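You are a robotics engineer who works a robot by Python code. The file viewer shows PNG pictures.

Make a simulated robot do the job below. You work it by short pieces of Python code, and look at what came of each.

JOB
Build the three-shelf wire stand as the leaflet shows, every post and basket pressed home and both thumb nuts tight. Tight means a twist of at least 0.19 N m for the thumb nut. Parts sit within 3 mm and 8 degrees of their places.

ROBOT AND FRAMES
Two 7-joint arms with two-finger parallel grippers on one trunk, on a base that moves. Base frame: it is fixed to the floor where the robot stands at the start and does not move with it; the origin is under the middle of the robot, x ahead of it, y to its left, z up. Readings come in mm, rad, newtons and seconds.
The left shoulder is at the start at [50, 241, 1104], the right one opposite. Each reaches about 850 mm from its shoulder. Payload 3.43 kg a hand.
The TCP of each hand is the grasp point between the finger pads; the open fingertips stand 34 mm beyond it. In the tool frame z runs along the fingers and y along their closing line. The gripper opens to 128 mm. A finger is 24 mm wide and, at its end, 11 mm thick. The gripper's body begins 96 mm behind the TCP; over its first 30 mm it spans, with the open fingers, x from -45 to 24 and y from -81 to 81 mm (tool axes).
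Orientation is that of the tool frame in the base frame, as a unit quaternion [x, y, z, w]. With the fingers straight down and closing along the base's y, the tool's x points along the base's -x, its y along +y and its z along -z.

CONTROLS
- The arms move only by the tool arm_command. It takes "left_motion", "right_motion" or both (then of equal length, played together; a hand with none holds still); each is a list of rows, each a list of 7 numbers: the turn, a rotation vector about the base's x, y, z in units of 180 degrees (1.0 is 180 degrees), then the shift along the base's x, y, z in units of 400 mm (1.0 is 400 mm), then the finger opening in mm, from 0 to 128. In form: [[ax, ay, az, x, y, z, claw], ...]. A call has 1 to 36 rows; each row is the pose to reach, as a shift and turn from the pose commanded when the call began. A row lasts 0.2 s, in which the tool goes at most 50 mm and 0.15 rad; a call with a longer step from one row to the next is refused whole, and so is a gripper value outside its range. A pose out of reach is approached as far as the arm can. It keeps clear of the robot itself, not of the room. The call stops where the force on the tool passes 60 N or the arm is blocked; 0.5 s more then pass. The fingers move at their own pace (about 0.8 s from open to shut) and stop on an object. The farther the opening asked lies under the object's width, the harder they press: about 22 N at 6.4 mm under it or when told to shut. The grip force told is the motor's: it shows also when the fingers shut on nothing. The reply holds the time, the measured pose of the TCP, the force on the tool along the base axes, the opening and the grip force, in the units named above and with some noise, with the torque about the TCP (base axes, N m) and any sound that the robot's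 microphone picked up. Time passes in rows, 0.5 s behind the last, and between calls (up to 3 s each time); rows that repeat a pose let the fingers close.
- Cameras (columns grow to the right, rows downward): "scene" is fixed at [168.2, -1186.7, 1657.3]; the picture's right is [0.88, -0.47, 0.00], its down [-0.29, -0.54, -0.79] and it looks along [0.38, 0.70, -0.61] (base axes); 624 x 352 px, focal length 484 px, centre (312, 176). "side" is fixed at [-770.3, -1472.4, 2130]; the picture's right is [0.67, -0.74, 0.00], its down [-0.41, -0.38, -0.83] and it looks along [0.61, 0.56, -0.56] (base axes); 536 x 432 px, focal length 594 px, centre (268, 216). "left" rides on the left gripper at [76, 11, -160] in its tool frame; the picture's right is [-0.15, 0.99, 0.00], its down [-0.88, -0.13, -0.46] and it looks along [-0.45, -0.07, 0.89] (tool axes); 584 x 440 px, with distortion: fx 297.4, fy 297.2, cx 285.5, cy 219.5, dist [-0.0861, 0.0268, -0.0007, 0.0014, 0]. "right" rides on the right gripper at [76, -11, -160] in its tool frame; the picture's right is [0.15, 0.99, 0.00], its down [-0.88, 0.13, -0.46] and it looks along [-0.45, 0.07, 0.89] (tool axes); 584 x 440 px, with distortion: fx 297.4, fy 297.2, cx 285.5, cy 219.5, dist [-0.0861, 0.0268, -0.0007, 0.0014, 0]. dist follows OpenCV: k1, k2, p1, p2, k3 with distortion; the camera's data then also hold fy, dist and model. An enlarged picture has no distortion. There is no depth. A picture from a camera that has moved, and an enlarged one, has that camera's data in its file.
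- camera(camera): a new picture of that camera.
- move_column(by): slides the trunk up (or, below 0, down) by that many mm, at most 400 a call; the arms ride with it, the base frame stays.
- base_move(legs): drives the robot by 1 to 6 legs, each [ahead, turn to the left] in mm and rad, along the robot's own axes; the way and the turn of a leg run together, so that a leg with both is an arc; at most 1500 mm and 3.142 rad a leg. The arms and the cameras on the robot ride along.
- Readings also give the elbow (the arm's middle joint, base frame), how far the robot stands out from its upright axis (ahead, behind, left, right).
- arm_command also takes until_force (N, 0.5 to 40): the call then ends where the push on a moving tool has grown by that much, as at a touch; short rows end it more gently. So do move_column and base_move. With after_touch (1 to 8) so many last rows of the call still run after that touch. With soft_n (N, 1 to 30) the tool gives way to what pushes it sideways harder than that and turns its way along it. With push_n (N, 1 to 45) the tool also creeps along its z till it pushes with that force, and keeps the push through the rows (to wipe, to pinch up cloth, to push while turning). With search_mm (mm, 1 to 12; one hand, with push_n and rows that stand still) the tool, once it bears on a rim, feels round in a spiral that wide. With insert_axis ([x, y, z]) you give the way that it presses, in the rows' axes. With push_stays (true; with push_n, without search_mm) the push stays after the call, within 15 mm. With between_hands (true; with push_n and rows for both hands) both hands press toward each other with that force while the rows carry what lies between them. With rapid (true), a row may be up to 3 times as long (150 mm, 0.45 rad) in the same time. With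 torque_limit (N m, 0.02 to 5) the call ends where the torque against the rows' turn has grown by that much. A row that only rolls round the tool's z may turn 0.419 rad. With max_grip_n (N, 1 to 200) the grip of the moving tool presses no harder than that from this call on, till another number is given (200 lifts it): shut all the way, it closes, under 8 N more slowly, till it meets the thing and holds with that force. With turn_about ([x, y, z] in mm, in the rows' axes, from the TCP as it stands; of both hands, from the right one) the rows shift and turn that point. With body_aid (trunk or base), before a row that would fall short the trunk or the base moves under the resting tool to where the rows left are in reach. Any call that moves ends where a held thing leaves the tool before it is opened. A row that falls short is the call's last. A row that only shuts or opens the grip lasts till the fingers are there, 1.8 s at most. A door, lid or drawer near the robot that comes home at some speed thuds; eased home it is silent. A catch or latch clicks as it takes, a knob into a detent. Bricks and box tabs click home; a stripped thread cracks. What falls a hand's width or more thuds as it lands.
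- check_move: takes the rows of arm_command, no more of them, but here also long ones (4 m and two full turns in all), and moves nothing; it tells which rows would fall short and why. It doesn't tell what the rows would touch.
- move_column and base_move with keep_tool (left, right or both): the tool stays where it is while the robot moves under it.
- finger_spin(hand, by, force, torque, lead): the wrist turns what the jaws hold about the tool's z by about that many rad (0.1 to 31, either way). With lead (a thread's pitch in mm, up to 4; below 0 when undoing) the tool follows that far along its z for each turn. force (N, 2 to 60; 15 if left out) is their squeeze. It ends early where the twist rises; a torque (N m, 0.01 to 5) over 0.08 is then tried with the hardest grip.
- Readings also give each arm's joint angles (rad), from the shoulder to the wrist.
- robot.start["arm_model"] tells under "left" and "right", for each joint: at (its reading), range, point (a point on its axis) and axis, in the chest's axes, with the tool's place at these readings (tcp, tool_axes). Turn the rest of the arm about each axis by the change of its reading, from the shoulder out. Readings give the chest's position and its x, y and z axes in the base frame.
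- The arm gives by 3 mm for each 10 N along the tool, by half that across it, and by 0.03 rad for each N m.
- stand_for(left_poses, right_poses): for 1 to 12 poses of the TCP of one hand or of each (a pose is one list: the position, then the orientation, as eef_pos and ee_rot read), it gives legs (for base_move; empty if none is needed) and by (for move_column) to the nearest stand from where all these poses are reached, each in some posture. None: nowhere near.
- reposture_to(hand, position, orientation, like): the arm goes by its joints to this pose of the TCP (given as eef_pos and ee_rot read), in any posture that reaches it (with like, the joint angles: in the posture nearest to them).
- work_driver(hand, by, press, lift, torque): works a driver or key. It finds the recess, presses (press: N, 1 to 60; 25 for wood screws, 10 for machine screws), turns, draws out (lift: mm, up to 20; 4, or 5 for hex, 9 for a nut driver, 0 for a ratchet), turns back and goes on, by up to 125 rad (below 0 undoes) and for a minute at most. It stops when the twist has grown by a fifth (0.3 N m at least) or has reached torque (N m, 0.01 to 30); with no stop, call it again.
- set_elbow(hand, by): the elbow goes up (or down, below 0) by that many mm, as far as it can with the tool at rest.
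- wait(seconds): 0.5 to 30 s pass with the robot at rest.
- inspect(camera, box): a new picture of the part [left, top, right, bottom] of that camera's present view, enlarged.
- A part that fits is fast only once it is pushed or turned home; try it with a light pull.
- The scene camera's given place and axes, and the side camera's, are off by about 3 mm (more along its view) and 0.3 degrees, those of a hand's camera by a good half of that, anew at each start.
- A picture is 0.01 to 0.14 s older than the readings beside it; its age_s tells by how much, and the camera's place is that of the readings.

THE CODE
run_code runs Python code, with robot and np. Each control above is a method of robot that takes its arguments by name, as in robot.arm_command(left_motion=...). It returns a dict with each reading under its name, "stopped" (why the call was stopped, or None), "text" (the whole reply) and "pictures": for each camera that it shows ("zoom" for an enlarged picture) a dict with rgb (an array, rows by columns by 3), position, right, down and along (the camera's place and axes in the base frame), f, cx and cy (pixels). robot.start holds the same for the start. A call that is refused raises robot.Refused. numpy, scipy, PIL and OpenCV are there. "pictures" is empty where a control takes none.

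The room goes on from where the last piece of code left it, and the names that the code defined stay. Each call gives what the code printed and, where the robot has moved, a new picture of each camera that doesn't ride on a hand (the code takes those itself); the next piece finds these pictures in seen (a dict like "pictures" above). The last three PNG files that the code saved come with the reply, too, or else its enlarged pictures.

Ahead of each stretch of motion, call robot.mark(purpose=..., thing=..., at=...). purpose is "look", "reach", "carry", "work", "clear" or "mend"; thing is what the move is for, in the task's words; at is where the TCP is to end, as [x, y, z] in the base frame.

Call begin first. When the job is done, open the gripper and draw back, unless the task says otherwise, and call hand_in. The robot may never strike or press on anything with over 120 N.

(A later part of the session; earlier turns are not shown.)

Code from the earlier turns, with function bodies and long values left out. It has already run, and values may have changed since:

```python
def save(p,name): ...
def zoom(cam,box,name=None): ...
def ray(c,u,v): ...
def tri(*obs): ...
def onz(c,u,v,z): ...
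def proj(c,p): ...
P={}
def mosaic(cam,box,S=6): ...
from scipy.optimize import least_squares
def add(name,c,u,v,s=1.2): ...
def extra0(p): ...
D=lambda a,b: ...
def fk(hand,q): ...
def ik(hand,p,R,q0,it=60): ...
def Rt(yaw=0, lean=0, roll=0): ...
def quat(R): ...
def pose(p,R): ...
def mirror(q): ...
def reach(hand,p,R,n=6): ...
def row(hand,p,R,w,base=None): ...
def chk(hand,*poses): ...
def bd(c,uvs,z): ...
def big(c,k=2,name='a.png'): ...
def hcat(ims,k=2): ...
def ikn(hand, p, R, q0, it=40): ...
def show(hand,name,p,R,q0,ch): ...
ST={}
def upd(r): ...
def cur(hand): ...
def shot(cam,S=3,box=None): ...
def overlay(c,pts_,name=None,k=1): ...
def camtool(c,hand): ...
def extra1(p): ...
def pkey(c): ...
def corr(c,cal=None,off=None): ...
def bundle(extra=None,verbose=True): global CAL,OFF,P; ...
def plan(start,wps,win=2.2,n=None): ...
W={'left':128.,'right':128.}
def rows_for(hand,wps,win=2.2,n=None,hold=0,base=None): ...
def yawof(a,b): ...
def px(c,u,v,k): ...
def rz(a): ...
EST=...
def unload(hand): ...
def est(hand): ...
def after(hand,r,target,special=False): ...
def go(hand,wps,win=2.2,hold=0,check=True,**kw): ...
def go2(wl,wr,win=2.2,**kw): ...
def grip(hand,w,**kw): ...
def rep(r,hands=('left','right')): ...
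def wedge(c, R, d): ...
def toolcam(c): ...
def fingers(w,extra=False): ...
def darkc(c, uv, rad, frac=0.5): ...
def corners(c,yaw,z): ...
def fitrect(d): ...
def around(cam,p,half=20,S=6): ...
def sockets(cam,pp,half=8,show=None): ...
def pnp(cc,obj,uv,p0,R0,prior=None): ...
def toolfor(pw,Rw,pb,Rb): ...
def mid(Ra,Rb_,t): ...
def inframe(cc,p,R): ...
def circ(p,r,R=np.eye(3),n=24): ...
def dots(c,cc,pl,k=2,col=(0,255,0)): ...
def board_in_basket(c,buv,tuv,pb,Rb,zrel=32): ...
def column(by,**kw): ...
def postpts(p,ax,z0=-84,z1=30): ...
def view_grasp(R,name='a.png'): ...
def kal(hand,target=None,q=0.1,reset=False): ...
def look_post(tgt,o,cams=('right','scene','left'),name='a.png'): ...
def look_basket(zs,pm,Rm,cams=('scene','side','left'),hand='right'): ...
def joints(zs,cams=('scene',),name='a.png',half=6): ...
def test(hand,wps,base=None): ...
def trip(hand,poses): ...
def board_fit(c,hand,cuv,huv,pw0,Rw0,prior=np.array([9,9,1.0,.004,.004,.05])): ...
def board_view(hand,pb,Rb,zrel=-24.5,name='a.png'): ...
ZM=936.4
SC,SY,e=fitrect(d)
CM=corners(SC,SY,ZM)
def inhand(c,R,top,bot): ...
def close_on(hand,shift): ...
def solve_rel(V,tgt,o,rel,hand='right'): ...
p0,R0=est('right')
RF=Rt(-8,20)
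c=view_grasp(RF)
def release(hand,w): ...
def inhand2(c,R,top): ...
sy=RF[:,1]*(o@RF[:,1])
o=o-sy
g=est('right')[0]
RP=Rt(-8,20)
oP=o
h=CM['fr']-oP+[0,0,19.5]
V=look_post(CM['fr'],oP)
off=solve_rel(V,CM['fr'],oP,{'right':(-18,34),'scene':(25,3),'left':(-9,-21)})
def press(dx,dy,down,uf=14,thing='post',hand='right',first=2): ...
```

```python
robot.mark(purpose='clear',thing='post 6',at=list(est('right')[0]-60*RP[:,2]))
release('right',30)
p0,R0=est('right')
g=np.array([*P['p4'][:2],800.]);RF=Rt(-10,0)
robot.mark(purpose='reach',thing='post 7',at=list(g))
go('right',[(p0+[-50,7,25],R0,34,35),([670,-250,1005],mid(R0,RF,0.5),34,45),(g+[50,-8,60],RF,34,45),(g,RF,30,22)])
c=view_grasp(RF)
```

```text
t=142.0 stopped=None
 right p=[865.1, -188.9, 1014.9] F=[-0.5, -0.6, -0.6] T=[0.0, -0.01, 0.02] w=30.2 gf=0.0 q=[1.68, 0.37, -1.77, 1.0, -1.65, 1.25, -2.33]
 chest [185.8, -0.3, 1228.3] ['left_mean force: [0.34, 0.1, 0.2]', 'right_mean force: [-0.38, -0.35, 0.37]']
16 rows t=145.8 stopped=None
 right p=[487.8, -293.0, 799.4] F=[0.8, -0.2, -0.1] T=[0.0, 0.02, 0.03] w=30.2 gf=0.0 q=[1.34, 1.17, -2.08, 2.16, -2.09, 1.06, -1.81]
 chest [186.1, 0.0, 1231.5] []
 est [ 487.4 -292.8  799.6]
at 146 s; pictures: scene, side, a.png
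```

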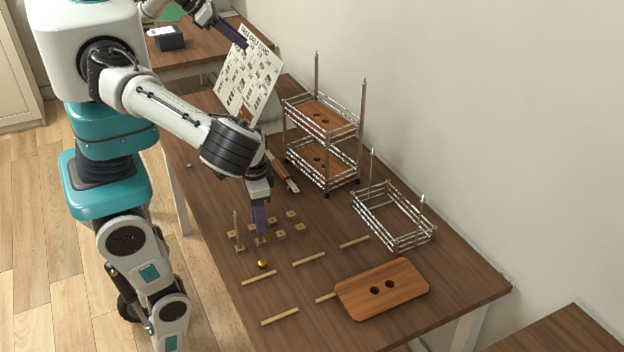

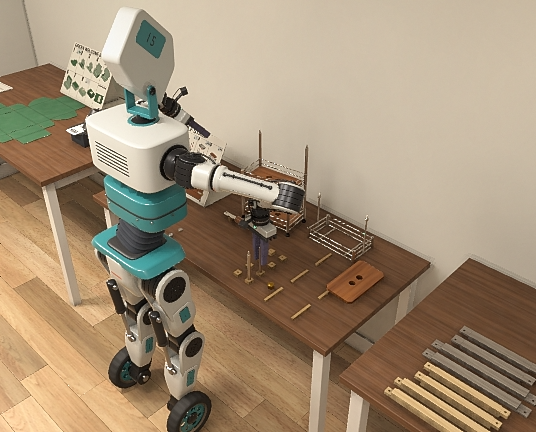

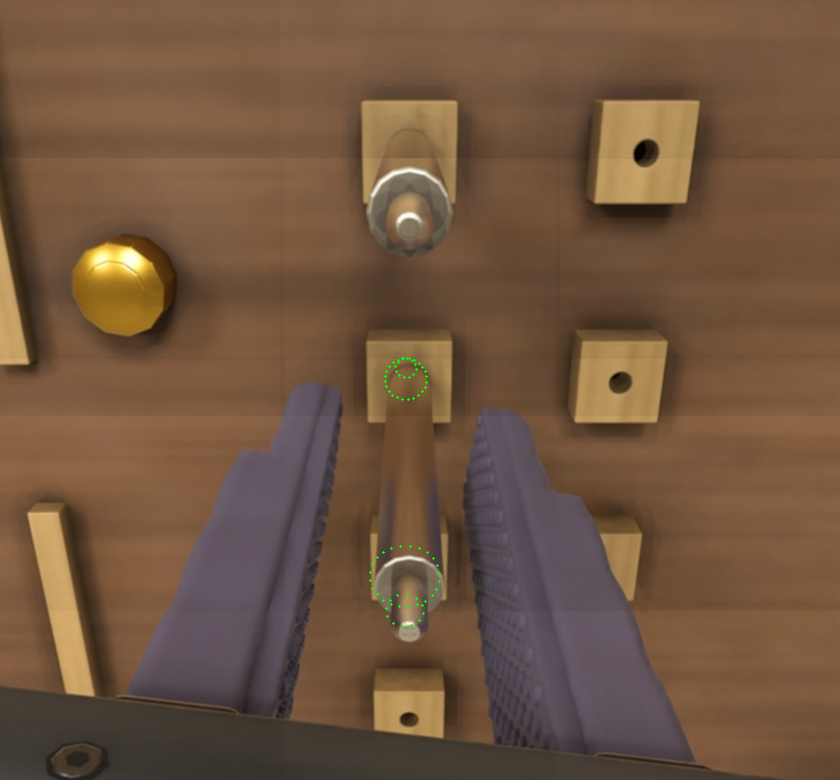

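```python
o=inhand(c,RF,(409,585),(409.5,382))
p,R=est('right');ccw=inframe(toolcam(c),-R.T@p,R.T);print('nutR',onz(ccw,121,287,717))
sy=RF[:,1]*(o@RF[:,1]);close_on('right',sy);o=o-sy
g=est('right')[0]
RP=Rt(-10,0);oP=o
robot.mark(purpose='carry',thing='post 7',at=list(CM['nl']-oP))
h=CM['nl']-oP+[0,0,19.5]
go('right',[(g+[0,0,22],RF,0,10),([545,-240,900],RF,0,40),([655,-50,h[2]+22],RF,0,42),(h+[0,0,24],RP,0,36),(h,RP,0,14)])
V=look_post(CM['nl'],oP)
```

```text
inhand [  1.4   0.8 -86.2] [ 0.2 -0.  -0.6  0. ]
nutR [ 459.2 -368.8  717. ]
t=146.7 stopped=None
 right p=[487.0, -291.9, 799.0] F=[0.1, 0.1, -0.7] T=[0.07, -0.01, 0.02] w=11.1 gf=21.8 q=[1.34, 1.17, -2.07, 2.16, -2.09, 1.06, -1.81]
 chest [186.1, 0.0, 1231.5] []
18 rows t=150.6 stopped=None
 right p=[713.1, 20.9, 1042.9] F=[0.5, -0.2, -0.4] T=[0.01, 0.03, -0.03] w=11.1 gf=22.1 q=[1.73, 0.02, -1.67, 1.07, -1.38, 1.57, -1.93]
 chest [185.9, 0.1, 1229.2] []
 est [ 713.1   20.5 1042.5]
predicted offset [ 0.   0.4 19.9]
at 151 s; pictures: scene, side, a.png
```

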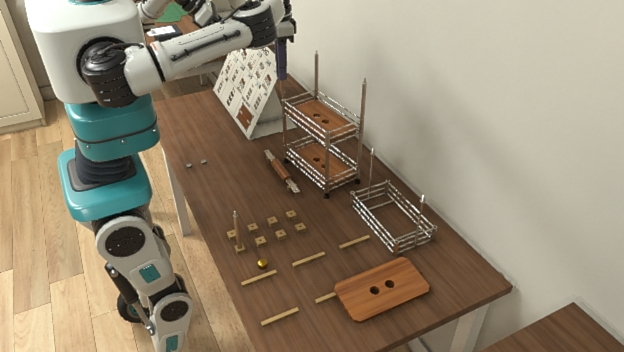

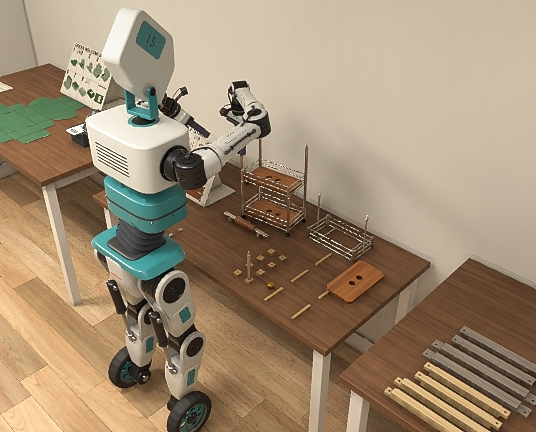

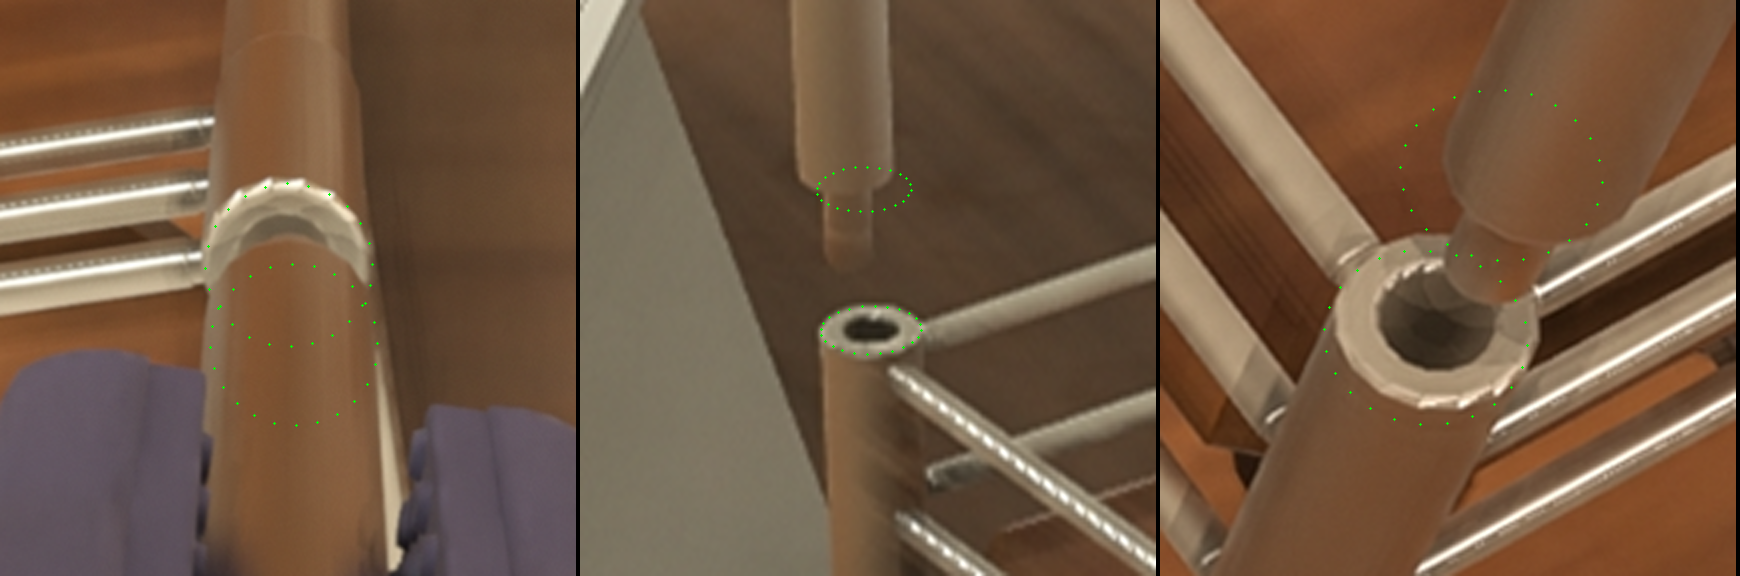

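```python
off=solve_rel(V,CM['nl'],oP,{'right':(-4,-23),'scene':(-20,-19),'left':(32,11)})
r=press(-off[0],-off[1],off[2]+4.5,thing='post 7')
joints(ZM,('scene','left'))
```

```text
offset [-2.7  0.4 22.8] res [ 3.2 -0.6 -0.1  3.   1.5 -1.9]
9 rows t=152.7 stopped=None
 right p=[714.3, 18.9, 1021.5] F=[-1.0, -1.1, 10.2] T=[-0.08, 0.07, 0.01] w=11.1 gf=21.2 q=[1.69, 0.02, -1.69, 1.06, -1.41, 1.53, -1.94]
 chest [185.0, 0.3, 1230.1] ['heard: snap']
 est [ 715.7   20.1 1015.2]
at 153 s; pictures: scene, side, a.png
```

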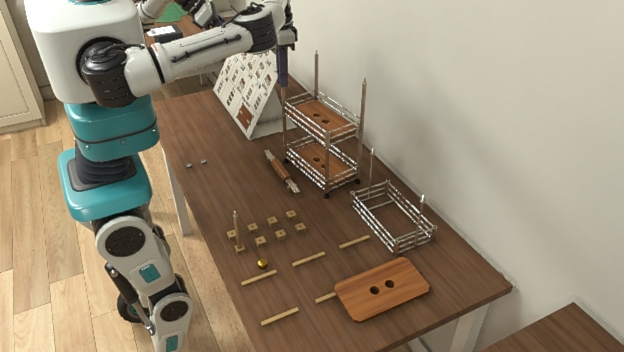

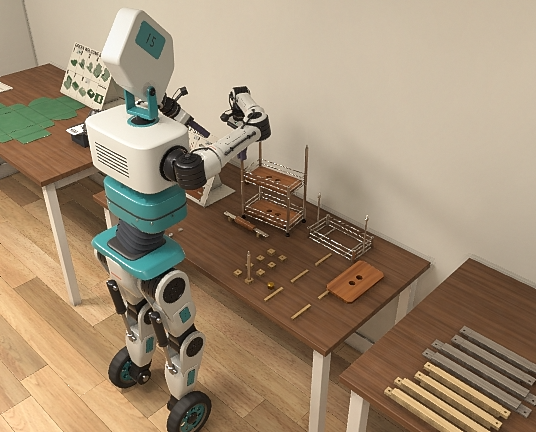

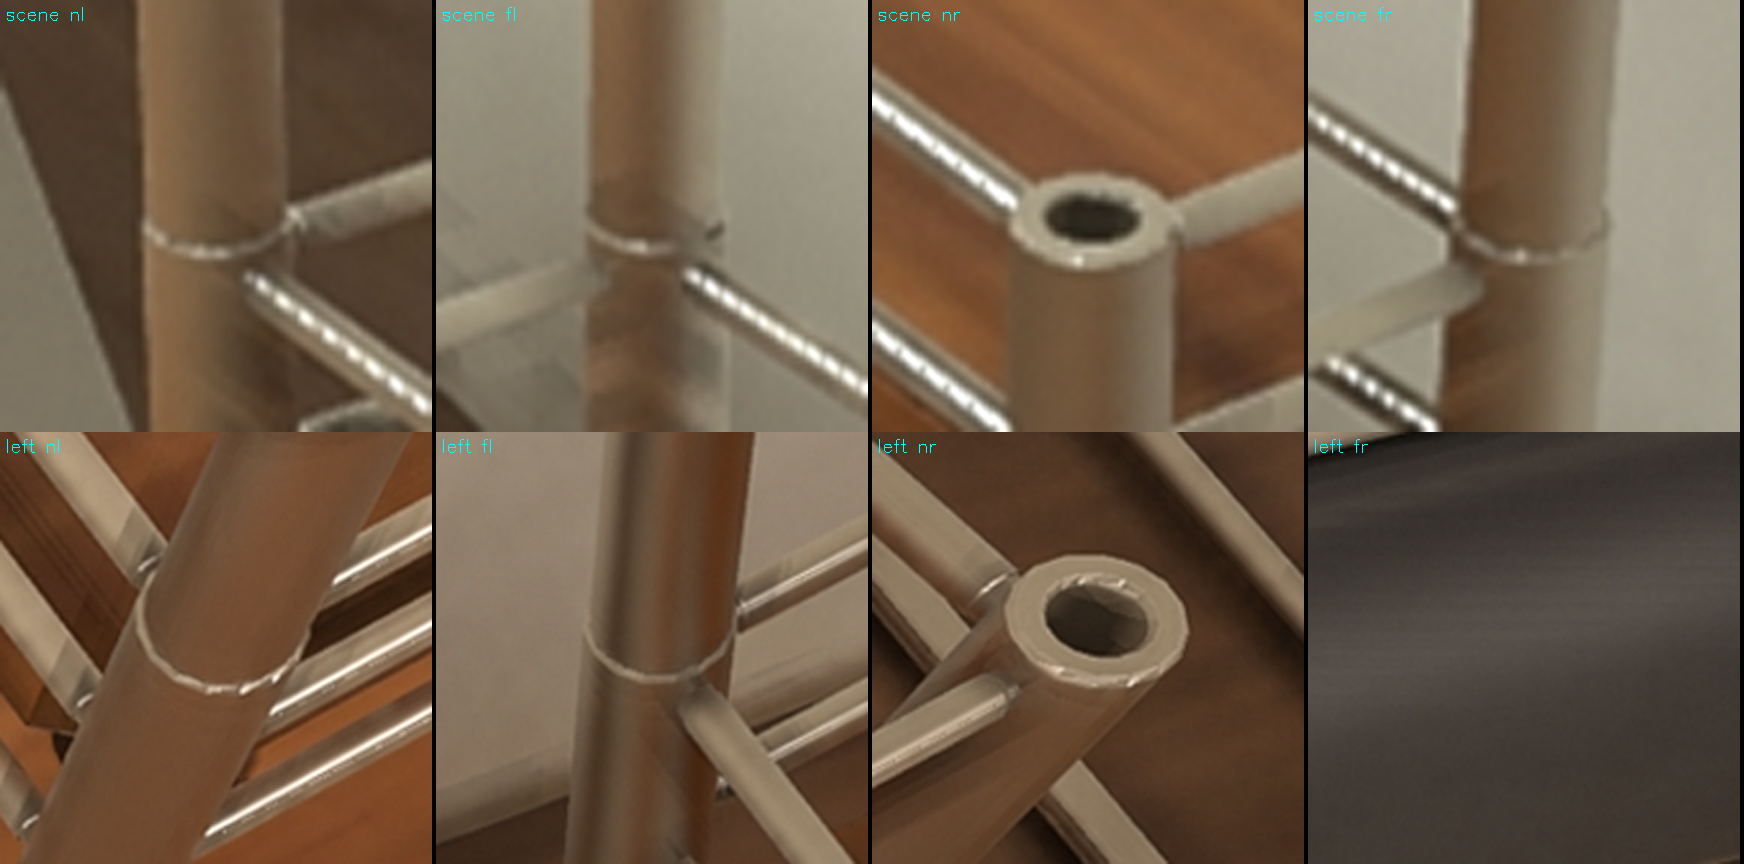

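```python
robot.mark(purpose='clear',thing='post 7',at=list(est('right')[0]+50*RP[:,0]))
release('right',32)
p0,R0=est('right')
g=np.array([*P['p2'][:2],800.]);RF=Rt(-10,0)
robot.mark(purpose='reach',thing='post 8',at=list(g))
go('right',[(p0+52*R0[:,0]+[0,0,3],R0,34,28),(g-75*RF[:,0]+[0,8,30],RF,34,45),(g,RF,30,20)])
c=view_grasp(RF)
```

```text
t=154.1 stopped=None
 right p=[715.8, 20.8, 1020.2] F=[-0.9, -0.5, -1.3] T=[0.02, 0.0, -0.01] w=32.4 gf=0.1 q=[1.69, 0.02, -1.69, 1.05, -1.41, 1.53, -1.94]
 chest [185.9, -0.2, 1230.1] ['left_mean force: [0.28, 0.15, -0.19]', 'right_mean force: [-0.57, -0.05, 0.85]']
18 rows t=158.6 stopped=None
 right p=[425.5, -291.5, 799.9] F=[-0.3, -1.4, 0.6] T=[-0.02, -0.01, -0.02] w=30.6 gf=0.1 q=[1.31, 1.26, -2.16, 2.33, -2.26, 1.07, -1.7]
 chest [185.7, 0.7, 1230.6] []
 est [ 425.8 -291.3  799.9]
at 159 s; pictures: scene, side, a.png
```

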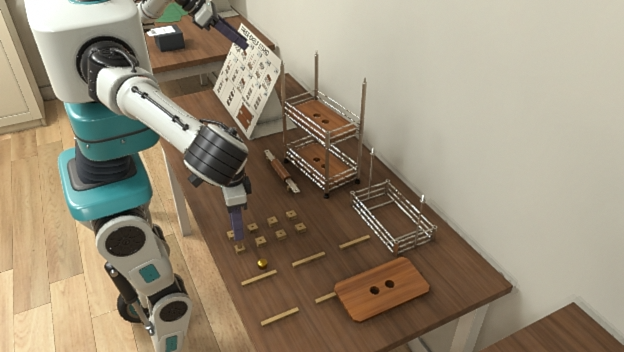

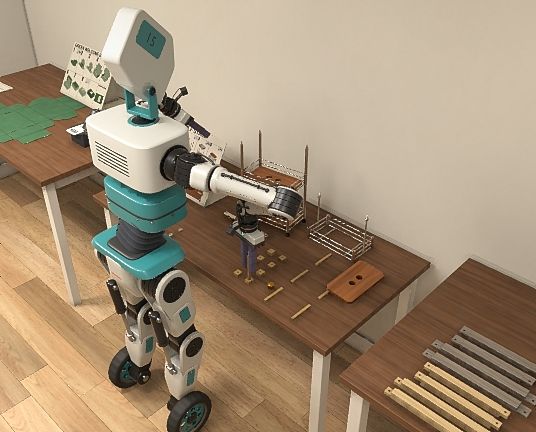

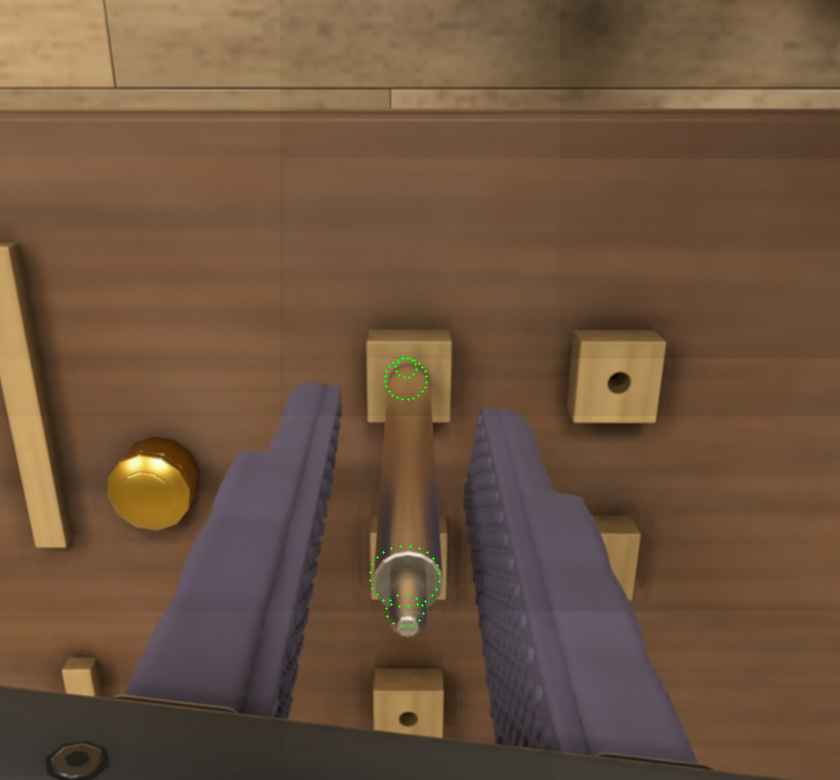

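```python
o=inhand2(c,RF,(408,581))
sy=RF[:,1]*(o@RF[:,1]);close_on('right',sy);o=o-sy
g=est('right')[0]
RP=Rt(-10,0);oP=o
robot.mark(purpose='carry',thing='post 8',at=list(CM['nr']-oP))
h=CM['nr']-oP+[0,0,19.5]
go('right',[(g+[0,0,22],RF,0,10),([520,-280,890],RF,0,40),([680,-225,h[2]+22],RF,0,42),(h+[0,0,24],RP,0,36),(h,RP,0,14)])
V=look_post(CM['nr'],oP,('right','scene','side'))
```

```text
inhand [ -0.6   0.6 -84.2]
t=159.8 stopped=None
 right p=[426.9, -290.0, 800.4] F=[-0.2, 0.6, -0.1] T=[0.03, -0.01, 0.01] w=11.0 gf=22.1 q=[1.31, 1.26, -2.16, 2.33, -2.26, 1.07, -1.69]
 chest [185.7, 0.7, 1230.6] []
17 rows t=163.5 stopped=None
 right p=[743.2, -204.1, 1040.7] F=[0.1, 0.4, 0.1] T=[-0.01, 0.0, 0.03] w=11.0 gf=22.6 q=[1.73, 0.57, -1.69, 1.31, -1.43, 1.57, -2.23]
 chest [185.7, 0.7, 1230.9] []
 est [ 743.  -204.3 1040.4]
predicted offset [ 0.2  0.2 19.8]
at 164 s; pictures: scene, side, a.png
```

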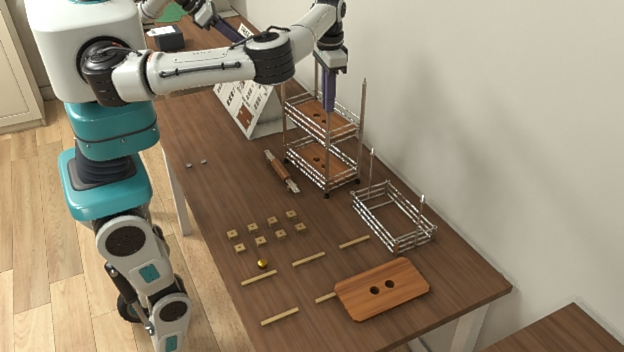

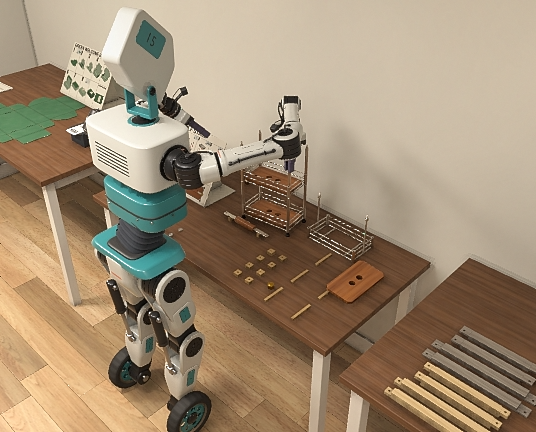

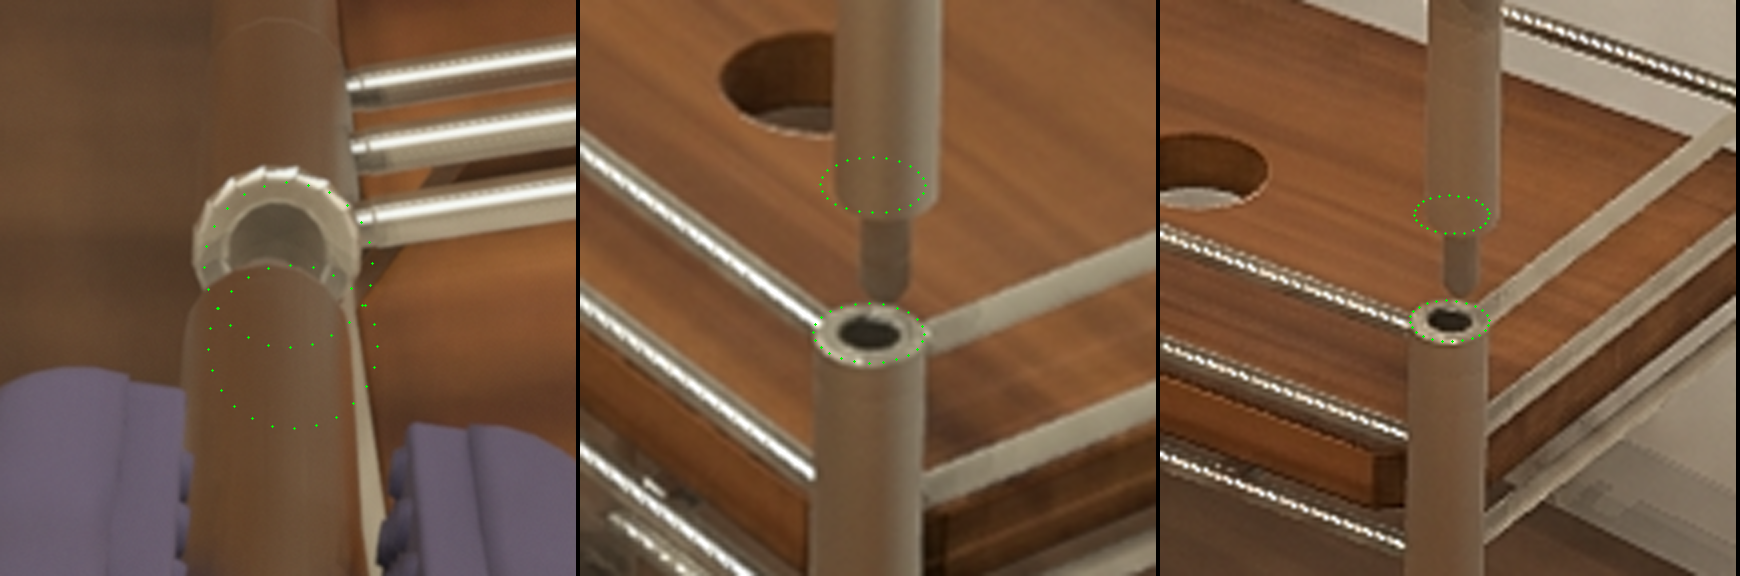

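```python
off=solve_rel(V,CM['nr'],oP,{'right':(-14,11),'scene':(14,4),'side':(11,0)})
r=press(-off[0],-off[1],off[2]+4.5,thing='post 8')
joints(ZM,('scene','left'))
```

```text
offset [ 1.2 -0.9 19.6] res [-0.9  1.8 -1.8  0.  -1.9  1.3]
8 rows t=165.3 stopped=None
 right p=[742.4, -203.7, 1023.0] F=[1.9, -1.0, 9.7] T=[-0.07, 0.34, -0.01] w=11.0 gf=21.8 q=[1.7, 0.57, -1.7, 1.31, -1.45, 1.54, -2.23]
 chest [185.2, 0.8, 1231.1] ['heard: snap']
 est [ 741.9 -203.4 1016.3]
at 165 s; pictures: scene, side, a.png
```

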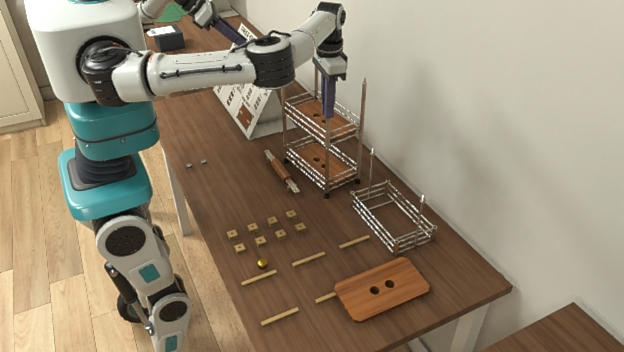

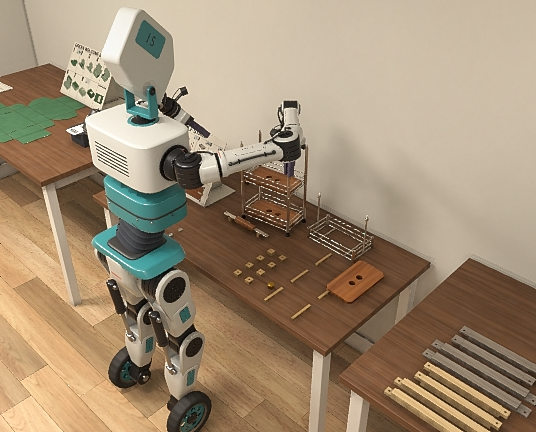

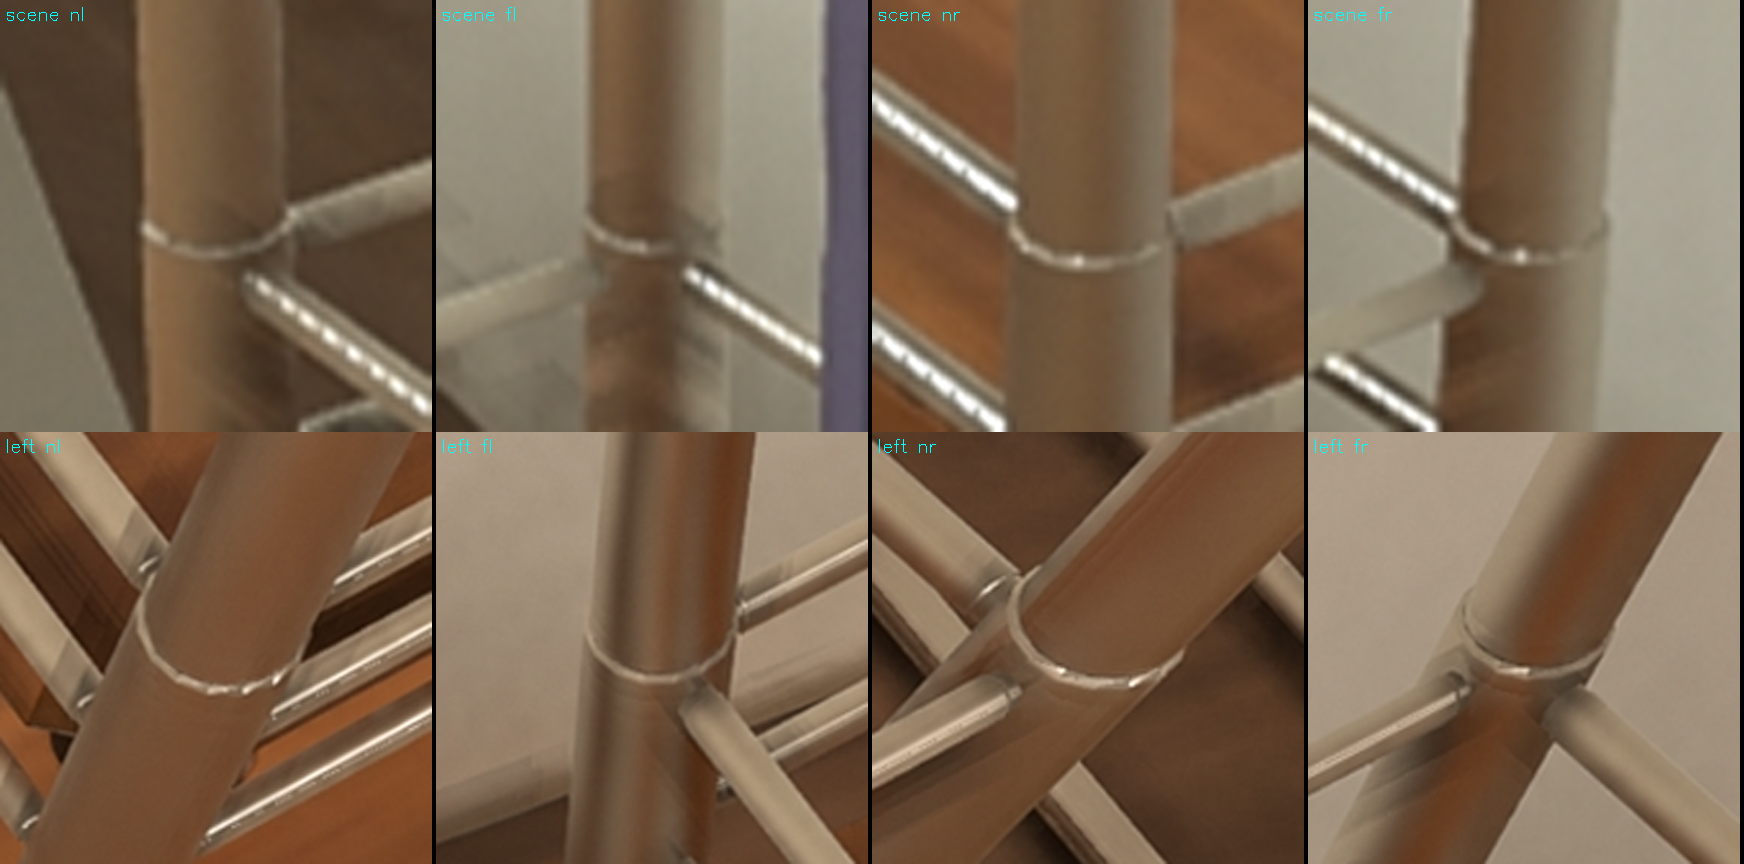

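```python
def trip2(hand,poses,d=0):
    rows=[row(hand,np.array(p,float)-[d*k,0,0],R,33,est(hand)) for p,R,k in poses]
    t=robot.check_move(**{hand+'_motion':rows})['text'];return t.replace('hand would fall short','FS')[:260]
RT=Rt(-91.5)
for d in(35,50,65):
    print(d,'top',trip2('right',[([680,-330,1000],Rt(-50),0),([787.8,-386.8,850],RT,1),([787.8,-386.8,737],RT,1)],d))
    print(d,'wR',trip2('right',[([600,-100,950],Rt(-10),0),([500,100,850],Rt(0),1),([468,144,740],Rt(0),1)],d))
    print(d,'wL',trip2('left',[([600,200,1000],Rt(110,-15),0),([500,170,850],Rt(20),1),([418,145,740],Rt(0),1)],d))
    print(d,'wL180',trip2('left',[([600,200,1000],Rt(170,-15),0),([500,170,850],Rt(180),1),([418,145,740],Rt(180),1)],d))
for d in(70,90,105):
    print(d,'nutRtop',trip2('right',[([804,-200,1300],Rt(-30),1)],d))
    print(d,'nutLtop',trip2('left',[([776,31,1300],Rt(100),1)],d))
    print(d,'nutLpick',trip2('left',[([800,150,1100],Rt(120,-10),0),([934,206,740],Rt(100),1)],d))
```

```text
35 top every row is in reach
35 wR every row is in reach
35 wL left FS: row 1, 2, 3 (row 1: joint 7 at its end (1 is at the shoulder); short by 31.0 mm and 0.314 rad; the last pose is in reach with the trunk moved by -100.0 mm; with body_aid the robot looks for a place from which the rows are in reach)
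35 wL180 every row is in reach
50 top every row is in reach
50 wR every row is in reach
50 wL left FS: row 1, 2, 3 (row 1: joint 7 at its end (1 is at the shoulder); short by 31.0 mm and 0.314 rad; no clear posture reaches the last pose from here; it does with the base -100.0 mm ahead and 0.0 to the left; it does with the tool turned by [-0.262, 0.0, 0
50 wL180 every row is in reach
65 top every row is in reach
65 wR right FS: row 3 (row 3: the arm would meet the robot's body; short by 83.0 mm and 0.0 rad; another posture of the arm reaches the last pose; with body_aid the robot looks for a place from which the rows are in reach)
65 wL left FS: row 1, 2, 3 (row 1: joint 7 at its end (1 is at the shoulder); short by 31.0 mm and 0.314 rad; no clear posture reaches the last pose from here; it does with the base -100.0 mm ahead and 0.0 to the left; it does with the tool turned by [-0.262, 0.0, 0
65 wL180 every row is in reach
70 nutRtop every row is in reach
70 nutLtop left FS: row 1 (row 1: joint 7 at its end (1 is at the shoulder); short by 95.0 mm and 0.489 rad; another posture of the arm reaches the last pose; with body_aid the robot looks for a place from which the rows are in reach)
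70 nutLpick left FS: row 1, 2 (row 1: joint 7 at its end (1 is at the shoulder); short by 58.0 mm and 0.349 rad; no clear posture reaches the last pose from here; it does with the base 100.0 mm ahead and 0.0 to the left and the trunk moved by -150.0; with body_aid the rob
90 nutRtop every row is in reach
90 nutLtop left FS: row 1 (row 1: joint 7 at its end (1 is at the shoulder); short by 85.0 mm and 0.436 rad; another posture of the arm reaches the last pose; with body_aid the robot looks for a place from which the rows are in reach)
90 nutLpick left FS: row 1, 2 (row 1: joint 7 at its end (1 is at the shoulder); short by 58.0 mm and 0.349 rad; the last pose is in reach with the trunk moved by -200.0 mm; with body_aid the robot looks for a place from which the rows are in reach)
105 nutRtop every row is in reach
105 nutLtop left FS: row 1 (row 1: joint 6, 7 at its end (1 is at the shoulder); short by 76.0 mm and 0.401 rad; another posture of the arm reaches the last pose; with body_aid the robot looks for a place from which the rows are in reach)
105 nutLpick left FS: row 1, 2 (row 1: joint 7 at its end (1 is at the shoulder); short by 58.0 mm and 0.349 rad; the last pose is in reach with the trunk moved by -150.0 mm; with body_aid the robot looks for a place from which the rows are in reach)
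at 165 s; pictures: scene, side
```

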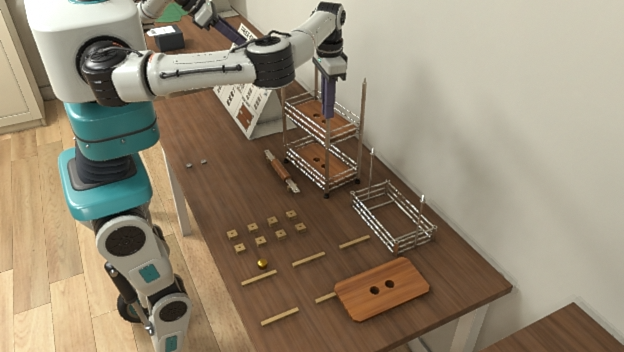

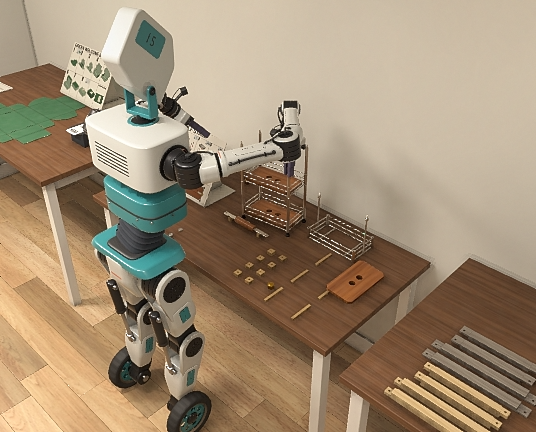

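```python
robot.mark(purpose='clear',thing='post 8',at=list(est('right')[0]+50*RP[:,0]))
release('right',32)
p0,R0=est('right')
TC,TY,_=fitrect({k:P['T_'+k] for k in('nl','fl','nr','fr')});print(TC,TY)
RT=Rt(-90+TY);gT=np.array([*TC,737.5])+rz(TY)@[-62,0,0]
robot.mark(purpose='reach',thing='top basket',at=list(gT))
go('right',[(p0+52*R0[:,0]+[0,0,3],R0,34,28),([690,-300,1000],Rt(-45),30,45),(gT+[-45,0,140],RT,26,45)])
def drive(legs,**kw):
    c0=np.array(ST['chest position']);A0=np.array(ST['chest axes']).T
    r=rep(robot.base_move(legs=legs,**kw));c1=np.array(ST['chest position']);A1=np.array(ST['chest axes']).T
    dR=A1@A0.T;u_,_,vt=np.linalg.svd(dR);dR=u_@vt
    for h in EST:
        if kw.get('keep_tool') in(h,'both'): kal(h,q=2)
        else: kal(h,(c1+dR@(EST[h][0]-c0),dR@EST[h][1]),q=0.7)
    print(r['robot x, y, heading']);return r
drive([[45,0]])
R7=shot('right',3);overlay(R7,P,'a.png')
d=sockets('scene',{k:P['T_'+k] for k in('nl','fl','nr','fr')},show='b.png');print(d,fitrect(d))
```

```text
t=166.5 stopped=None
 right p=[742.4, -203.7, 1022.9] F=[0.0, -0.6, -0.7] T=[-0.02, -0.01, 0.0] w=32.1 gf=0.0 q=[1.7, 0.57, -1.7, 1.31, -1.45, 1.54, -2.23]
 chest [185.7, 0.7, 1230.9] ['left_mean force: [0.09, -0.25, 0.19]', 'right_mean force: [0.54, -0.09, 0.11]']
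[ 849.9 -388.5] -1.4915874776378126
15 rows t=170.8 stopped=None
 right p=[742.5, -387.4, 877.7] F=[1.0, -0.4, -0.5] T=[-0.02, 0.05, 0.0] w=26.1 gf=0.1 q=[1.47, 0.81, -1.81, 1.11, -1.49, 1.25, -1.25]
 chest [186.1, 0.7, 1231.4] []
 est [ 742.6 -387.2  877.6]
t=172.2 stopped=None
 left p=[684.3, 175.1, 1092.7] F=[-0.3, 0.6, -0.2] T=[0.0, -0.03, -0.01] w=32.5 gf=0.1 q=[0.85, 0.84, -0.65, 2.44, 0.82, -1.69, -2.28]
 right p=[787.5, -388.1, 877.1] F=[-0.2, 0.1, -0.2] T=[0.0, 0.0, 0.04] w=26.1 gf=0.0 q=[1.47, 0.81, -1.82, 1.11, -1.49, 1.25, -1.25]
 chest [230.1, 0.4, 1234.1] []
[229.4, -0.6, 0.004]
{'nl': array([ 790.8, -273.4,  750.5]), 'fl': array([ 914.3, -274.5,  750.5]), 'nr': array([ 784.7, -499.8,  750.5]), 'fr': array([ 908.8, -503.1,  750.5])} (array([ 849.7, -387.7]), np.float64(-1.3444290622960247), np.float64(1.7187981724202928))
at 172 s; pictures: scene, side, a.png, b.png
```

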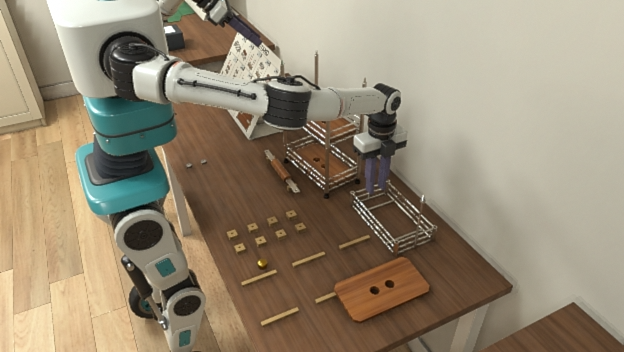

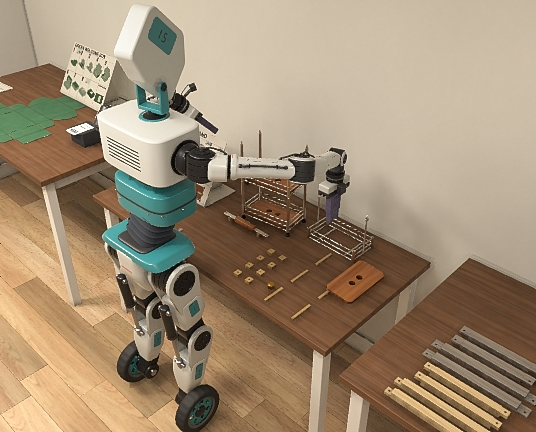

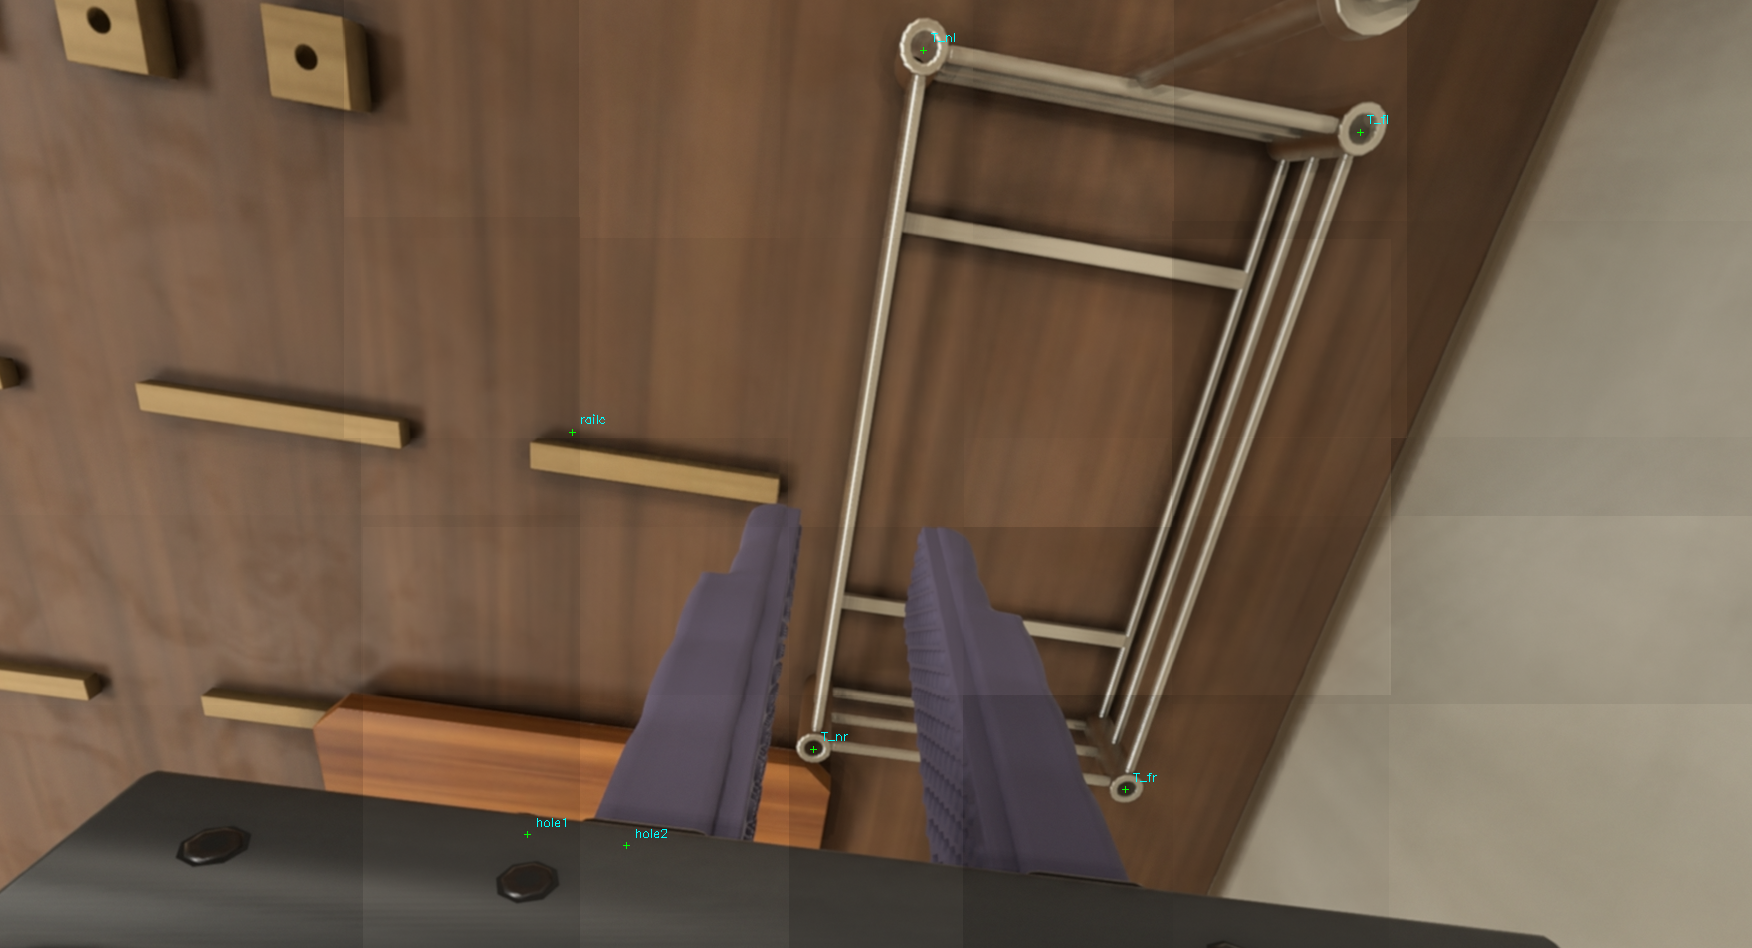

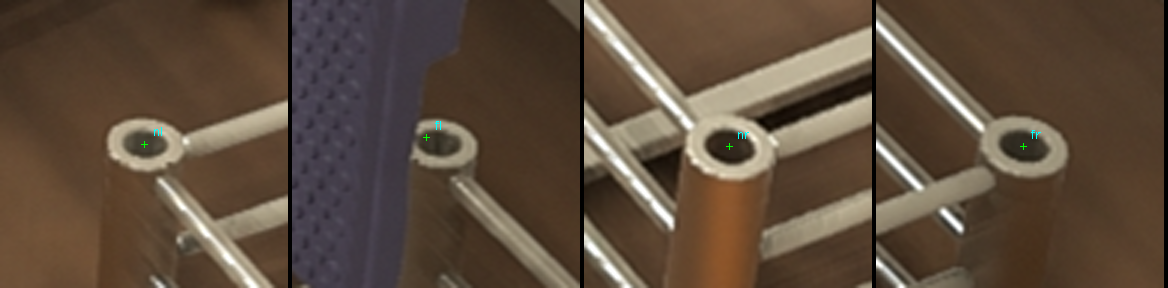

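```python
go('right',[(gT+[0,0,40],RT,24,35),(gT-[0,0,0.7],RT,22,16)])
grip('right',0)
pg,Rg=est('right')
d=sockets('scene',{k:P['T_'+k] for k in('nl','nr','fr')},show='b.png');print(d,fitrect(d))
c_,y_,_=fitrect(d)
pm=Rg.T@(np.array([*c_,700.5])-pg);Rm=Rg.T@rz(y_);print(pm)
```

```text
8 rows t=174.4 stopped=None
 right p=[787.4, -384.4, 738.7] F=[-0.1, -0.2, 0.1] T=[-0.03, -0.01, -0.01] w=26.1 gf=0.1 q=[1.17, 0.58, -1.78, 0.7, -1.46, 1.04, -1.43]
 chest [231.0, 0.1, 1232.4] []
 est [ 787.6 -385.5  737.9]
t=175.3 stopped=None
 right p=[788.1, -386.3, 738.5] F=[1.4, 1.0, 0.6] T=[-0.01, 0.04, -0.08] w=3.8 gf=21.4 q=[1.17, 0.59, -1.78, 0.7, -1.46, 1.04, -1.42]
 chest [231.1, 0.2, 1232.4] ['left_mean force: [0.24, -0.22, 0.08]', 'right_mean force: [0.77, 0.61, 0.23]']
{'nl': array([ 787.3, -280.6,  750.5]), 'nr': array([ 784.6, -499.9,  750.5]), 'fr': array([ 908.9, -503.1,  750.5])} (array([ 847.9, -390.4]), np.float64(-0.4723331711127714), np.float64(3.747874996597659))
[-3.2 60.2 37.7]
at 175 s; pictures: scene, side, b.png
```

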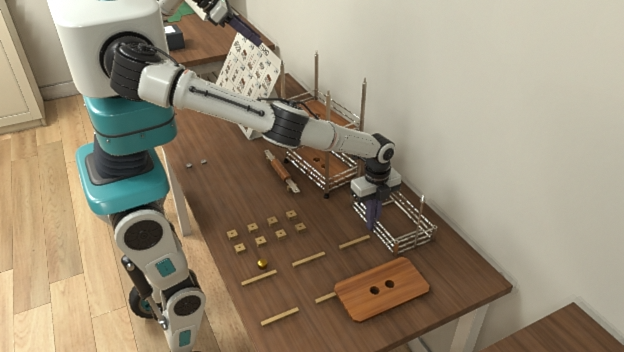

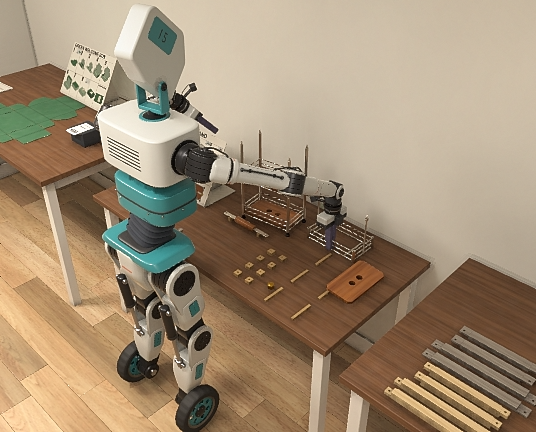

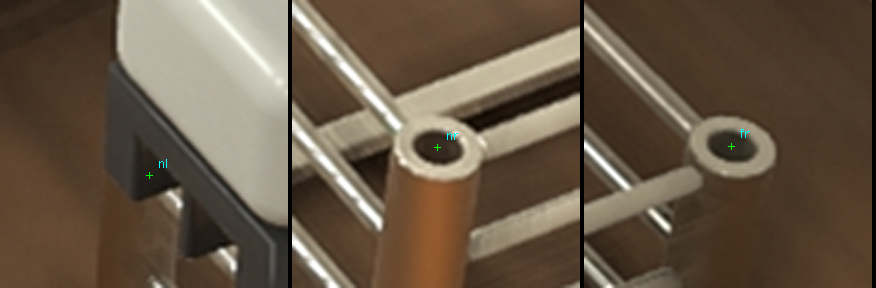

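```python
pm=Rg.T@(np.array([*TC,700.5])-pg);Rm=Rg.T@rz(TY);print(pm)
ZS2=ZM+115.8
pt,Rp=toolfor([*SC,ZS2+14+9],rz(SY),pm,Rm);print(pt)
robot.mark(purpose='carry',thing='top basket',at=list(pt-[0,0,23]))
go('right',[(pg+[0,0,25],Rg,0,12),(pg+[-30,-5,220],Rg,0,38),([745,-385,pt[2]+25],mid(Rg,Rp,0.3),0,38),(pt+[0,0,24],Rp,0,36),(pt,Rp,0,10)])
V=look_basket(ZS2,pm,Rm)
```

```text
[-1.2 62.1 37.7]
[ 727.9  -91.2 1112.8]
25 rows t=181.2 stopped=None
 right p=[727.4, -92.5, 1113.3] F=[-0.4, 1.0, -5.3] T=[0.0, 0.3, 0.01] w=3.8 gf=21.8 q=[1.87, 0.39, -1.64, 1.44, -1.3, 1.66, -0.64]
 chest [231.5, 0.0, 1232.4] []
 est [ 727.7  -91.9 1113.8]
pred [-0.2 -0.8 24.1] [ 0.  -0.1 -0.1]
at 181 s; pictures: scene, side, a.png
```

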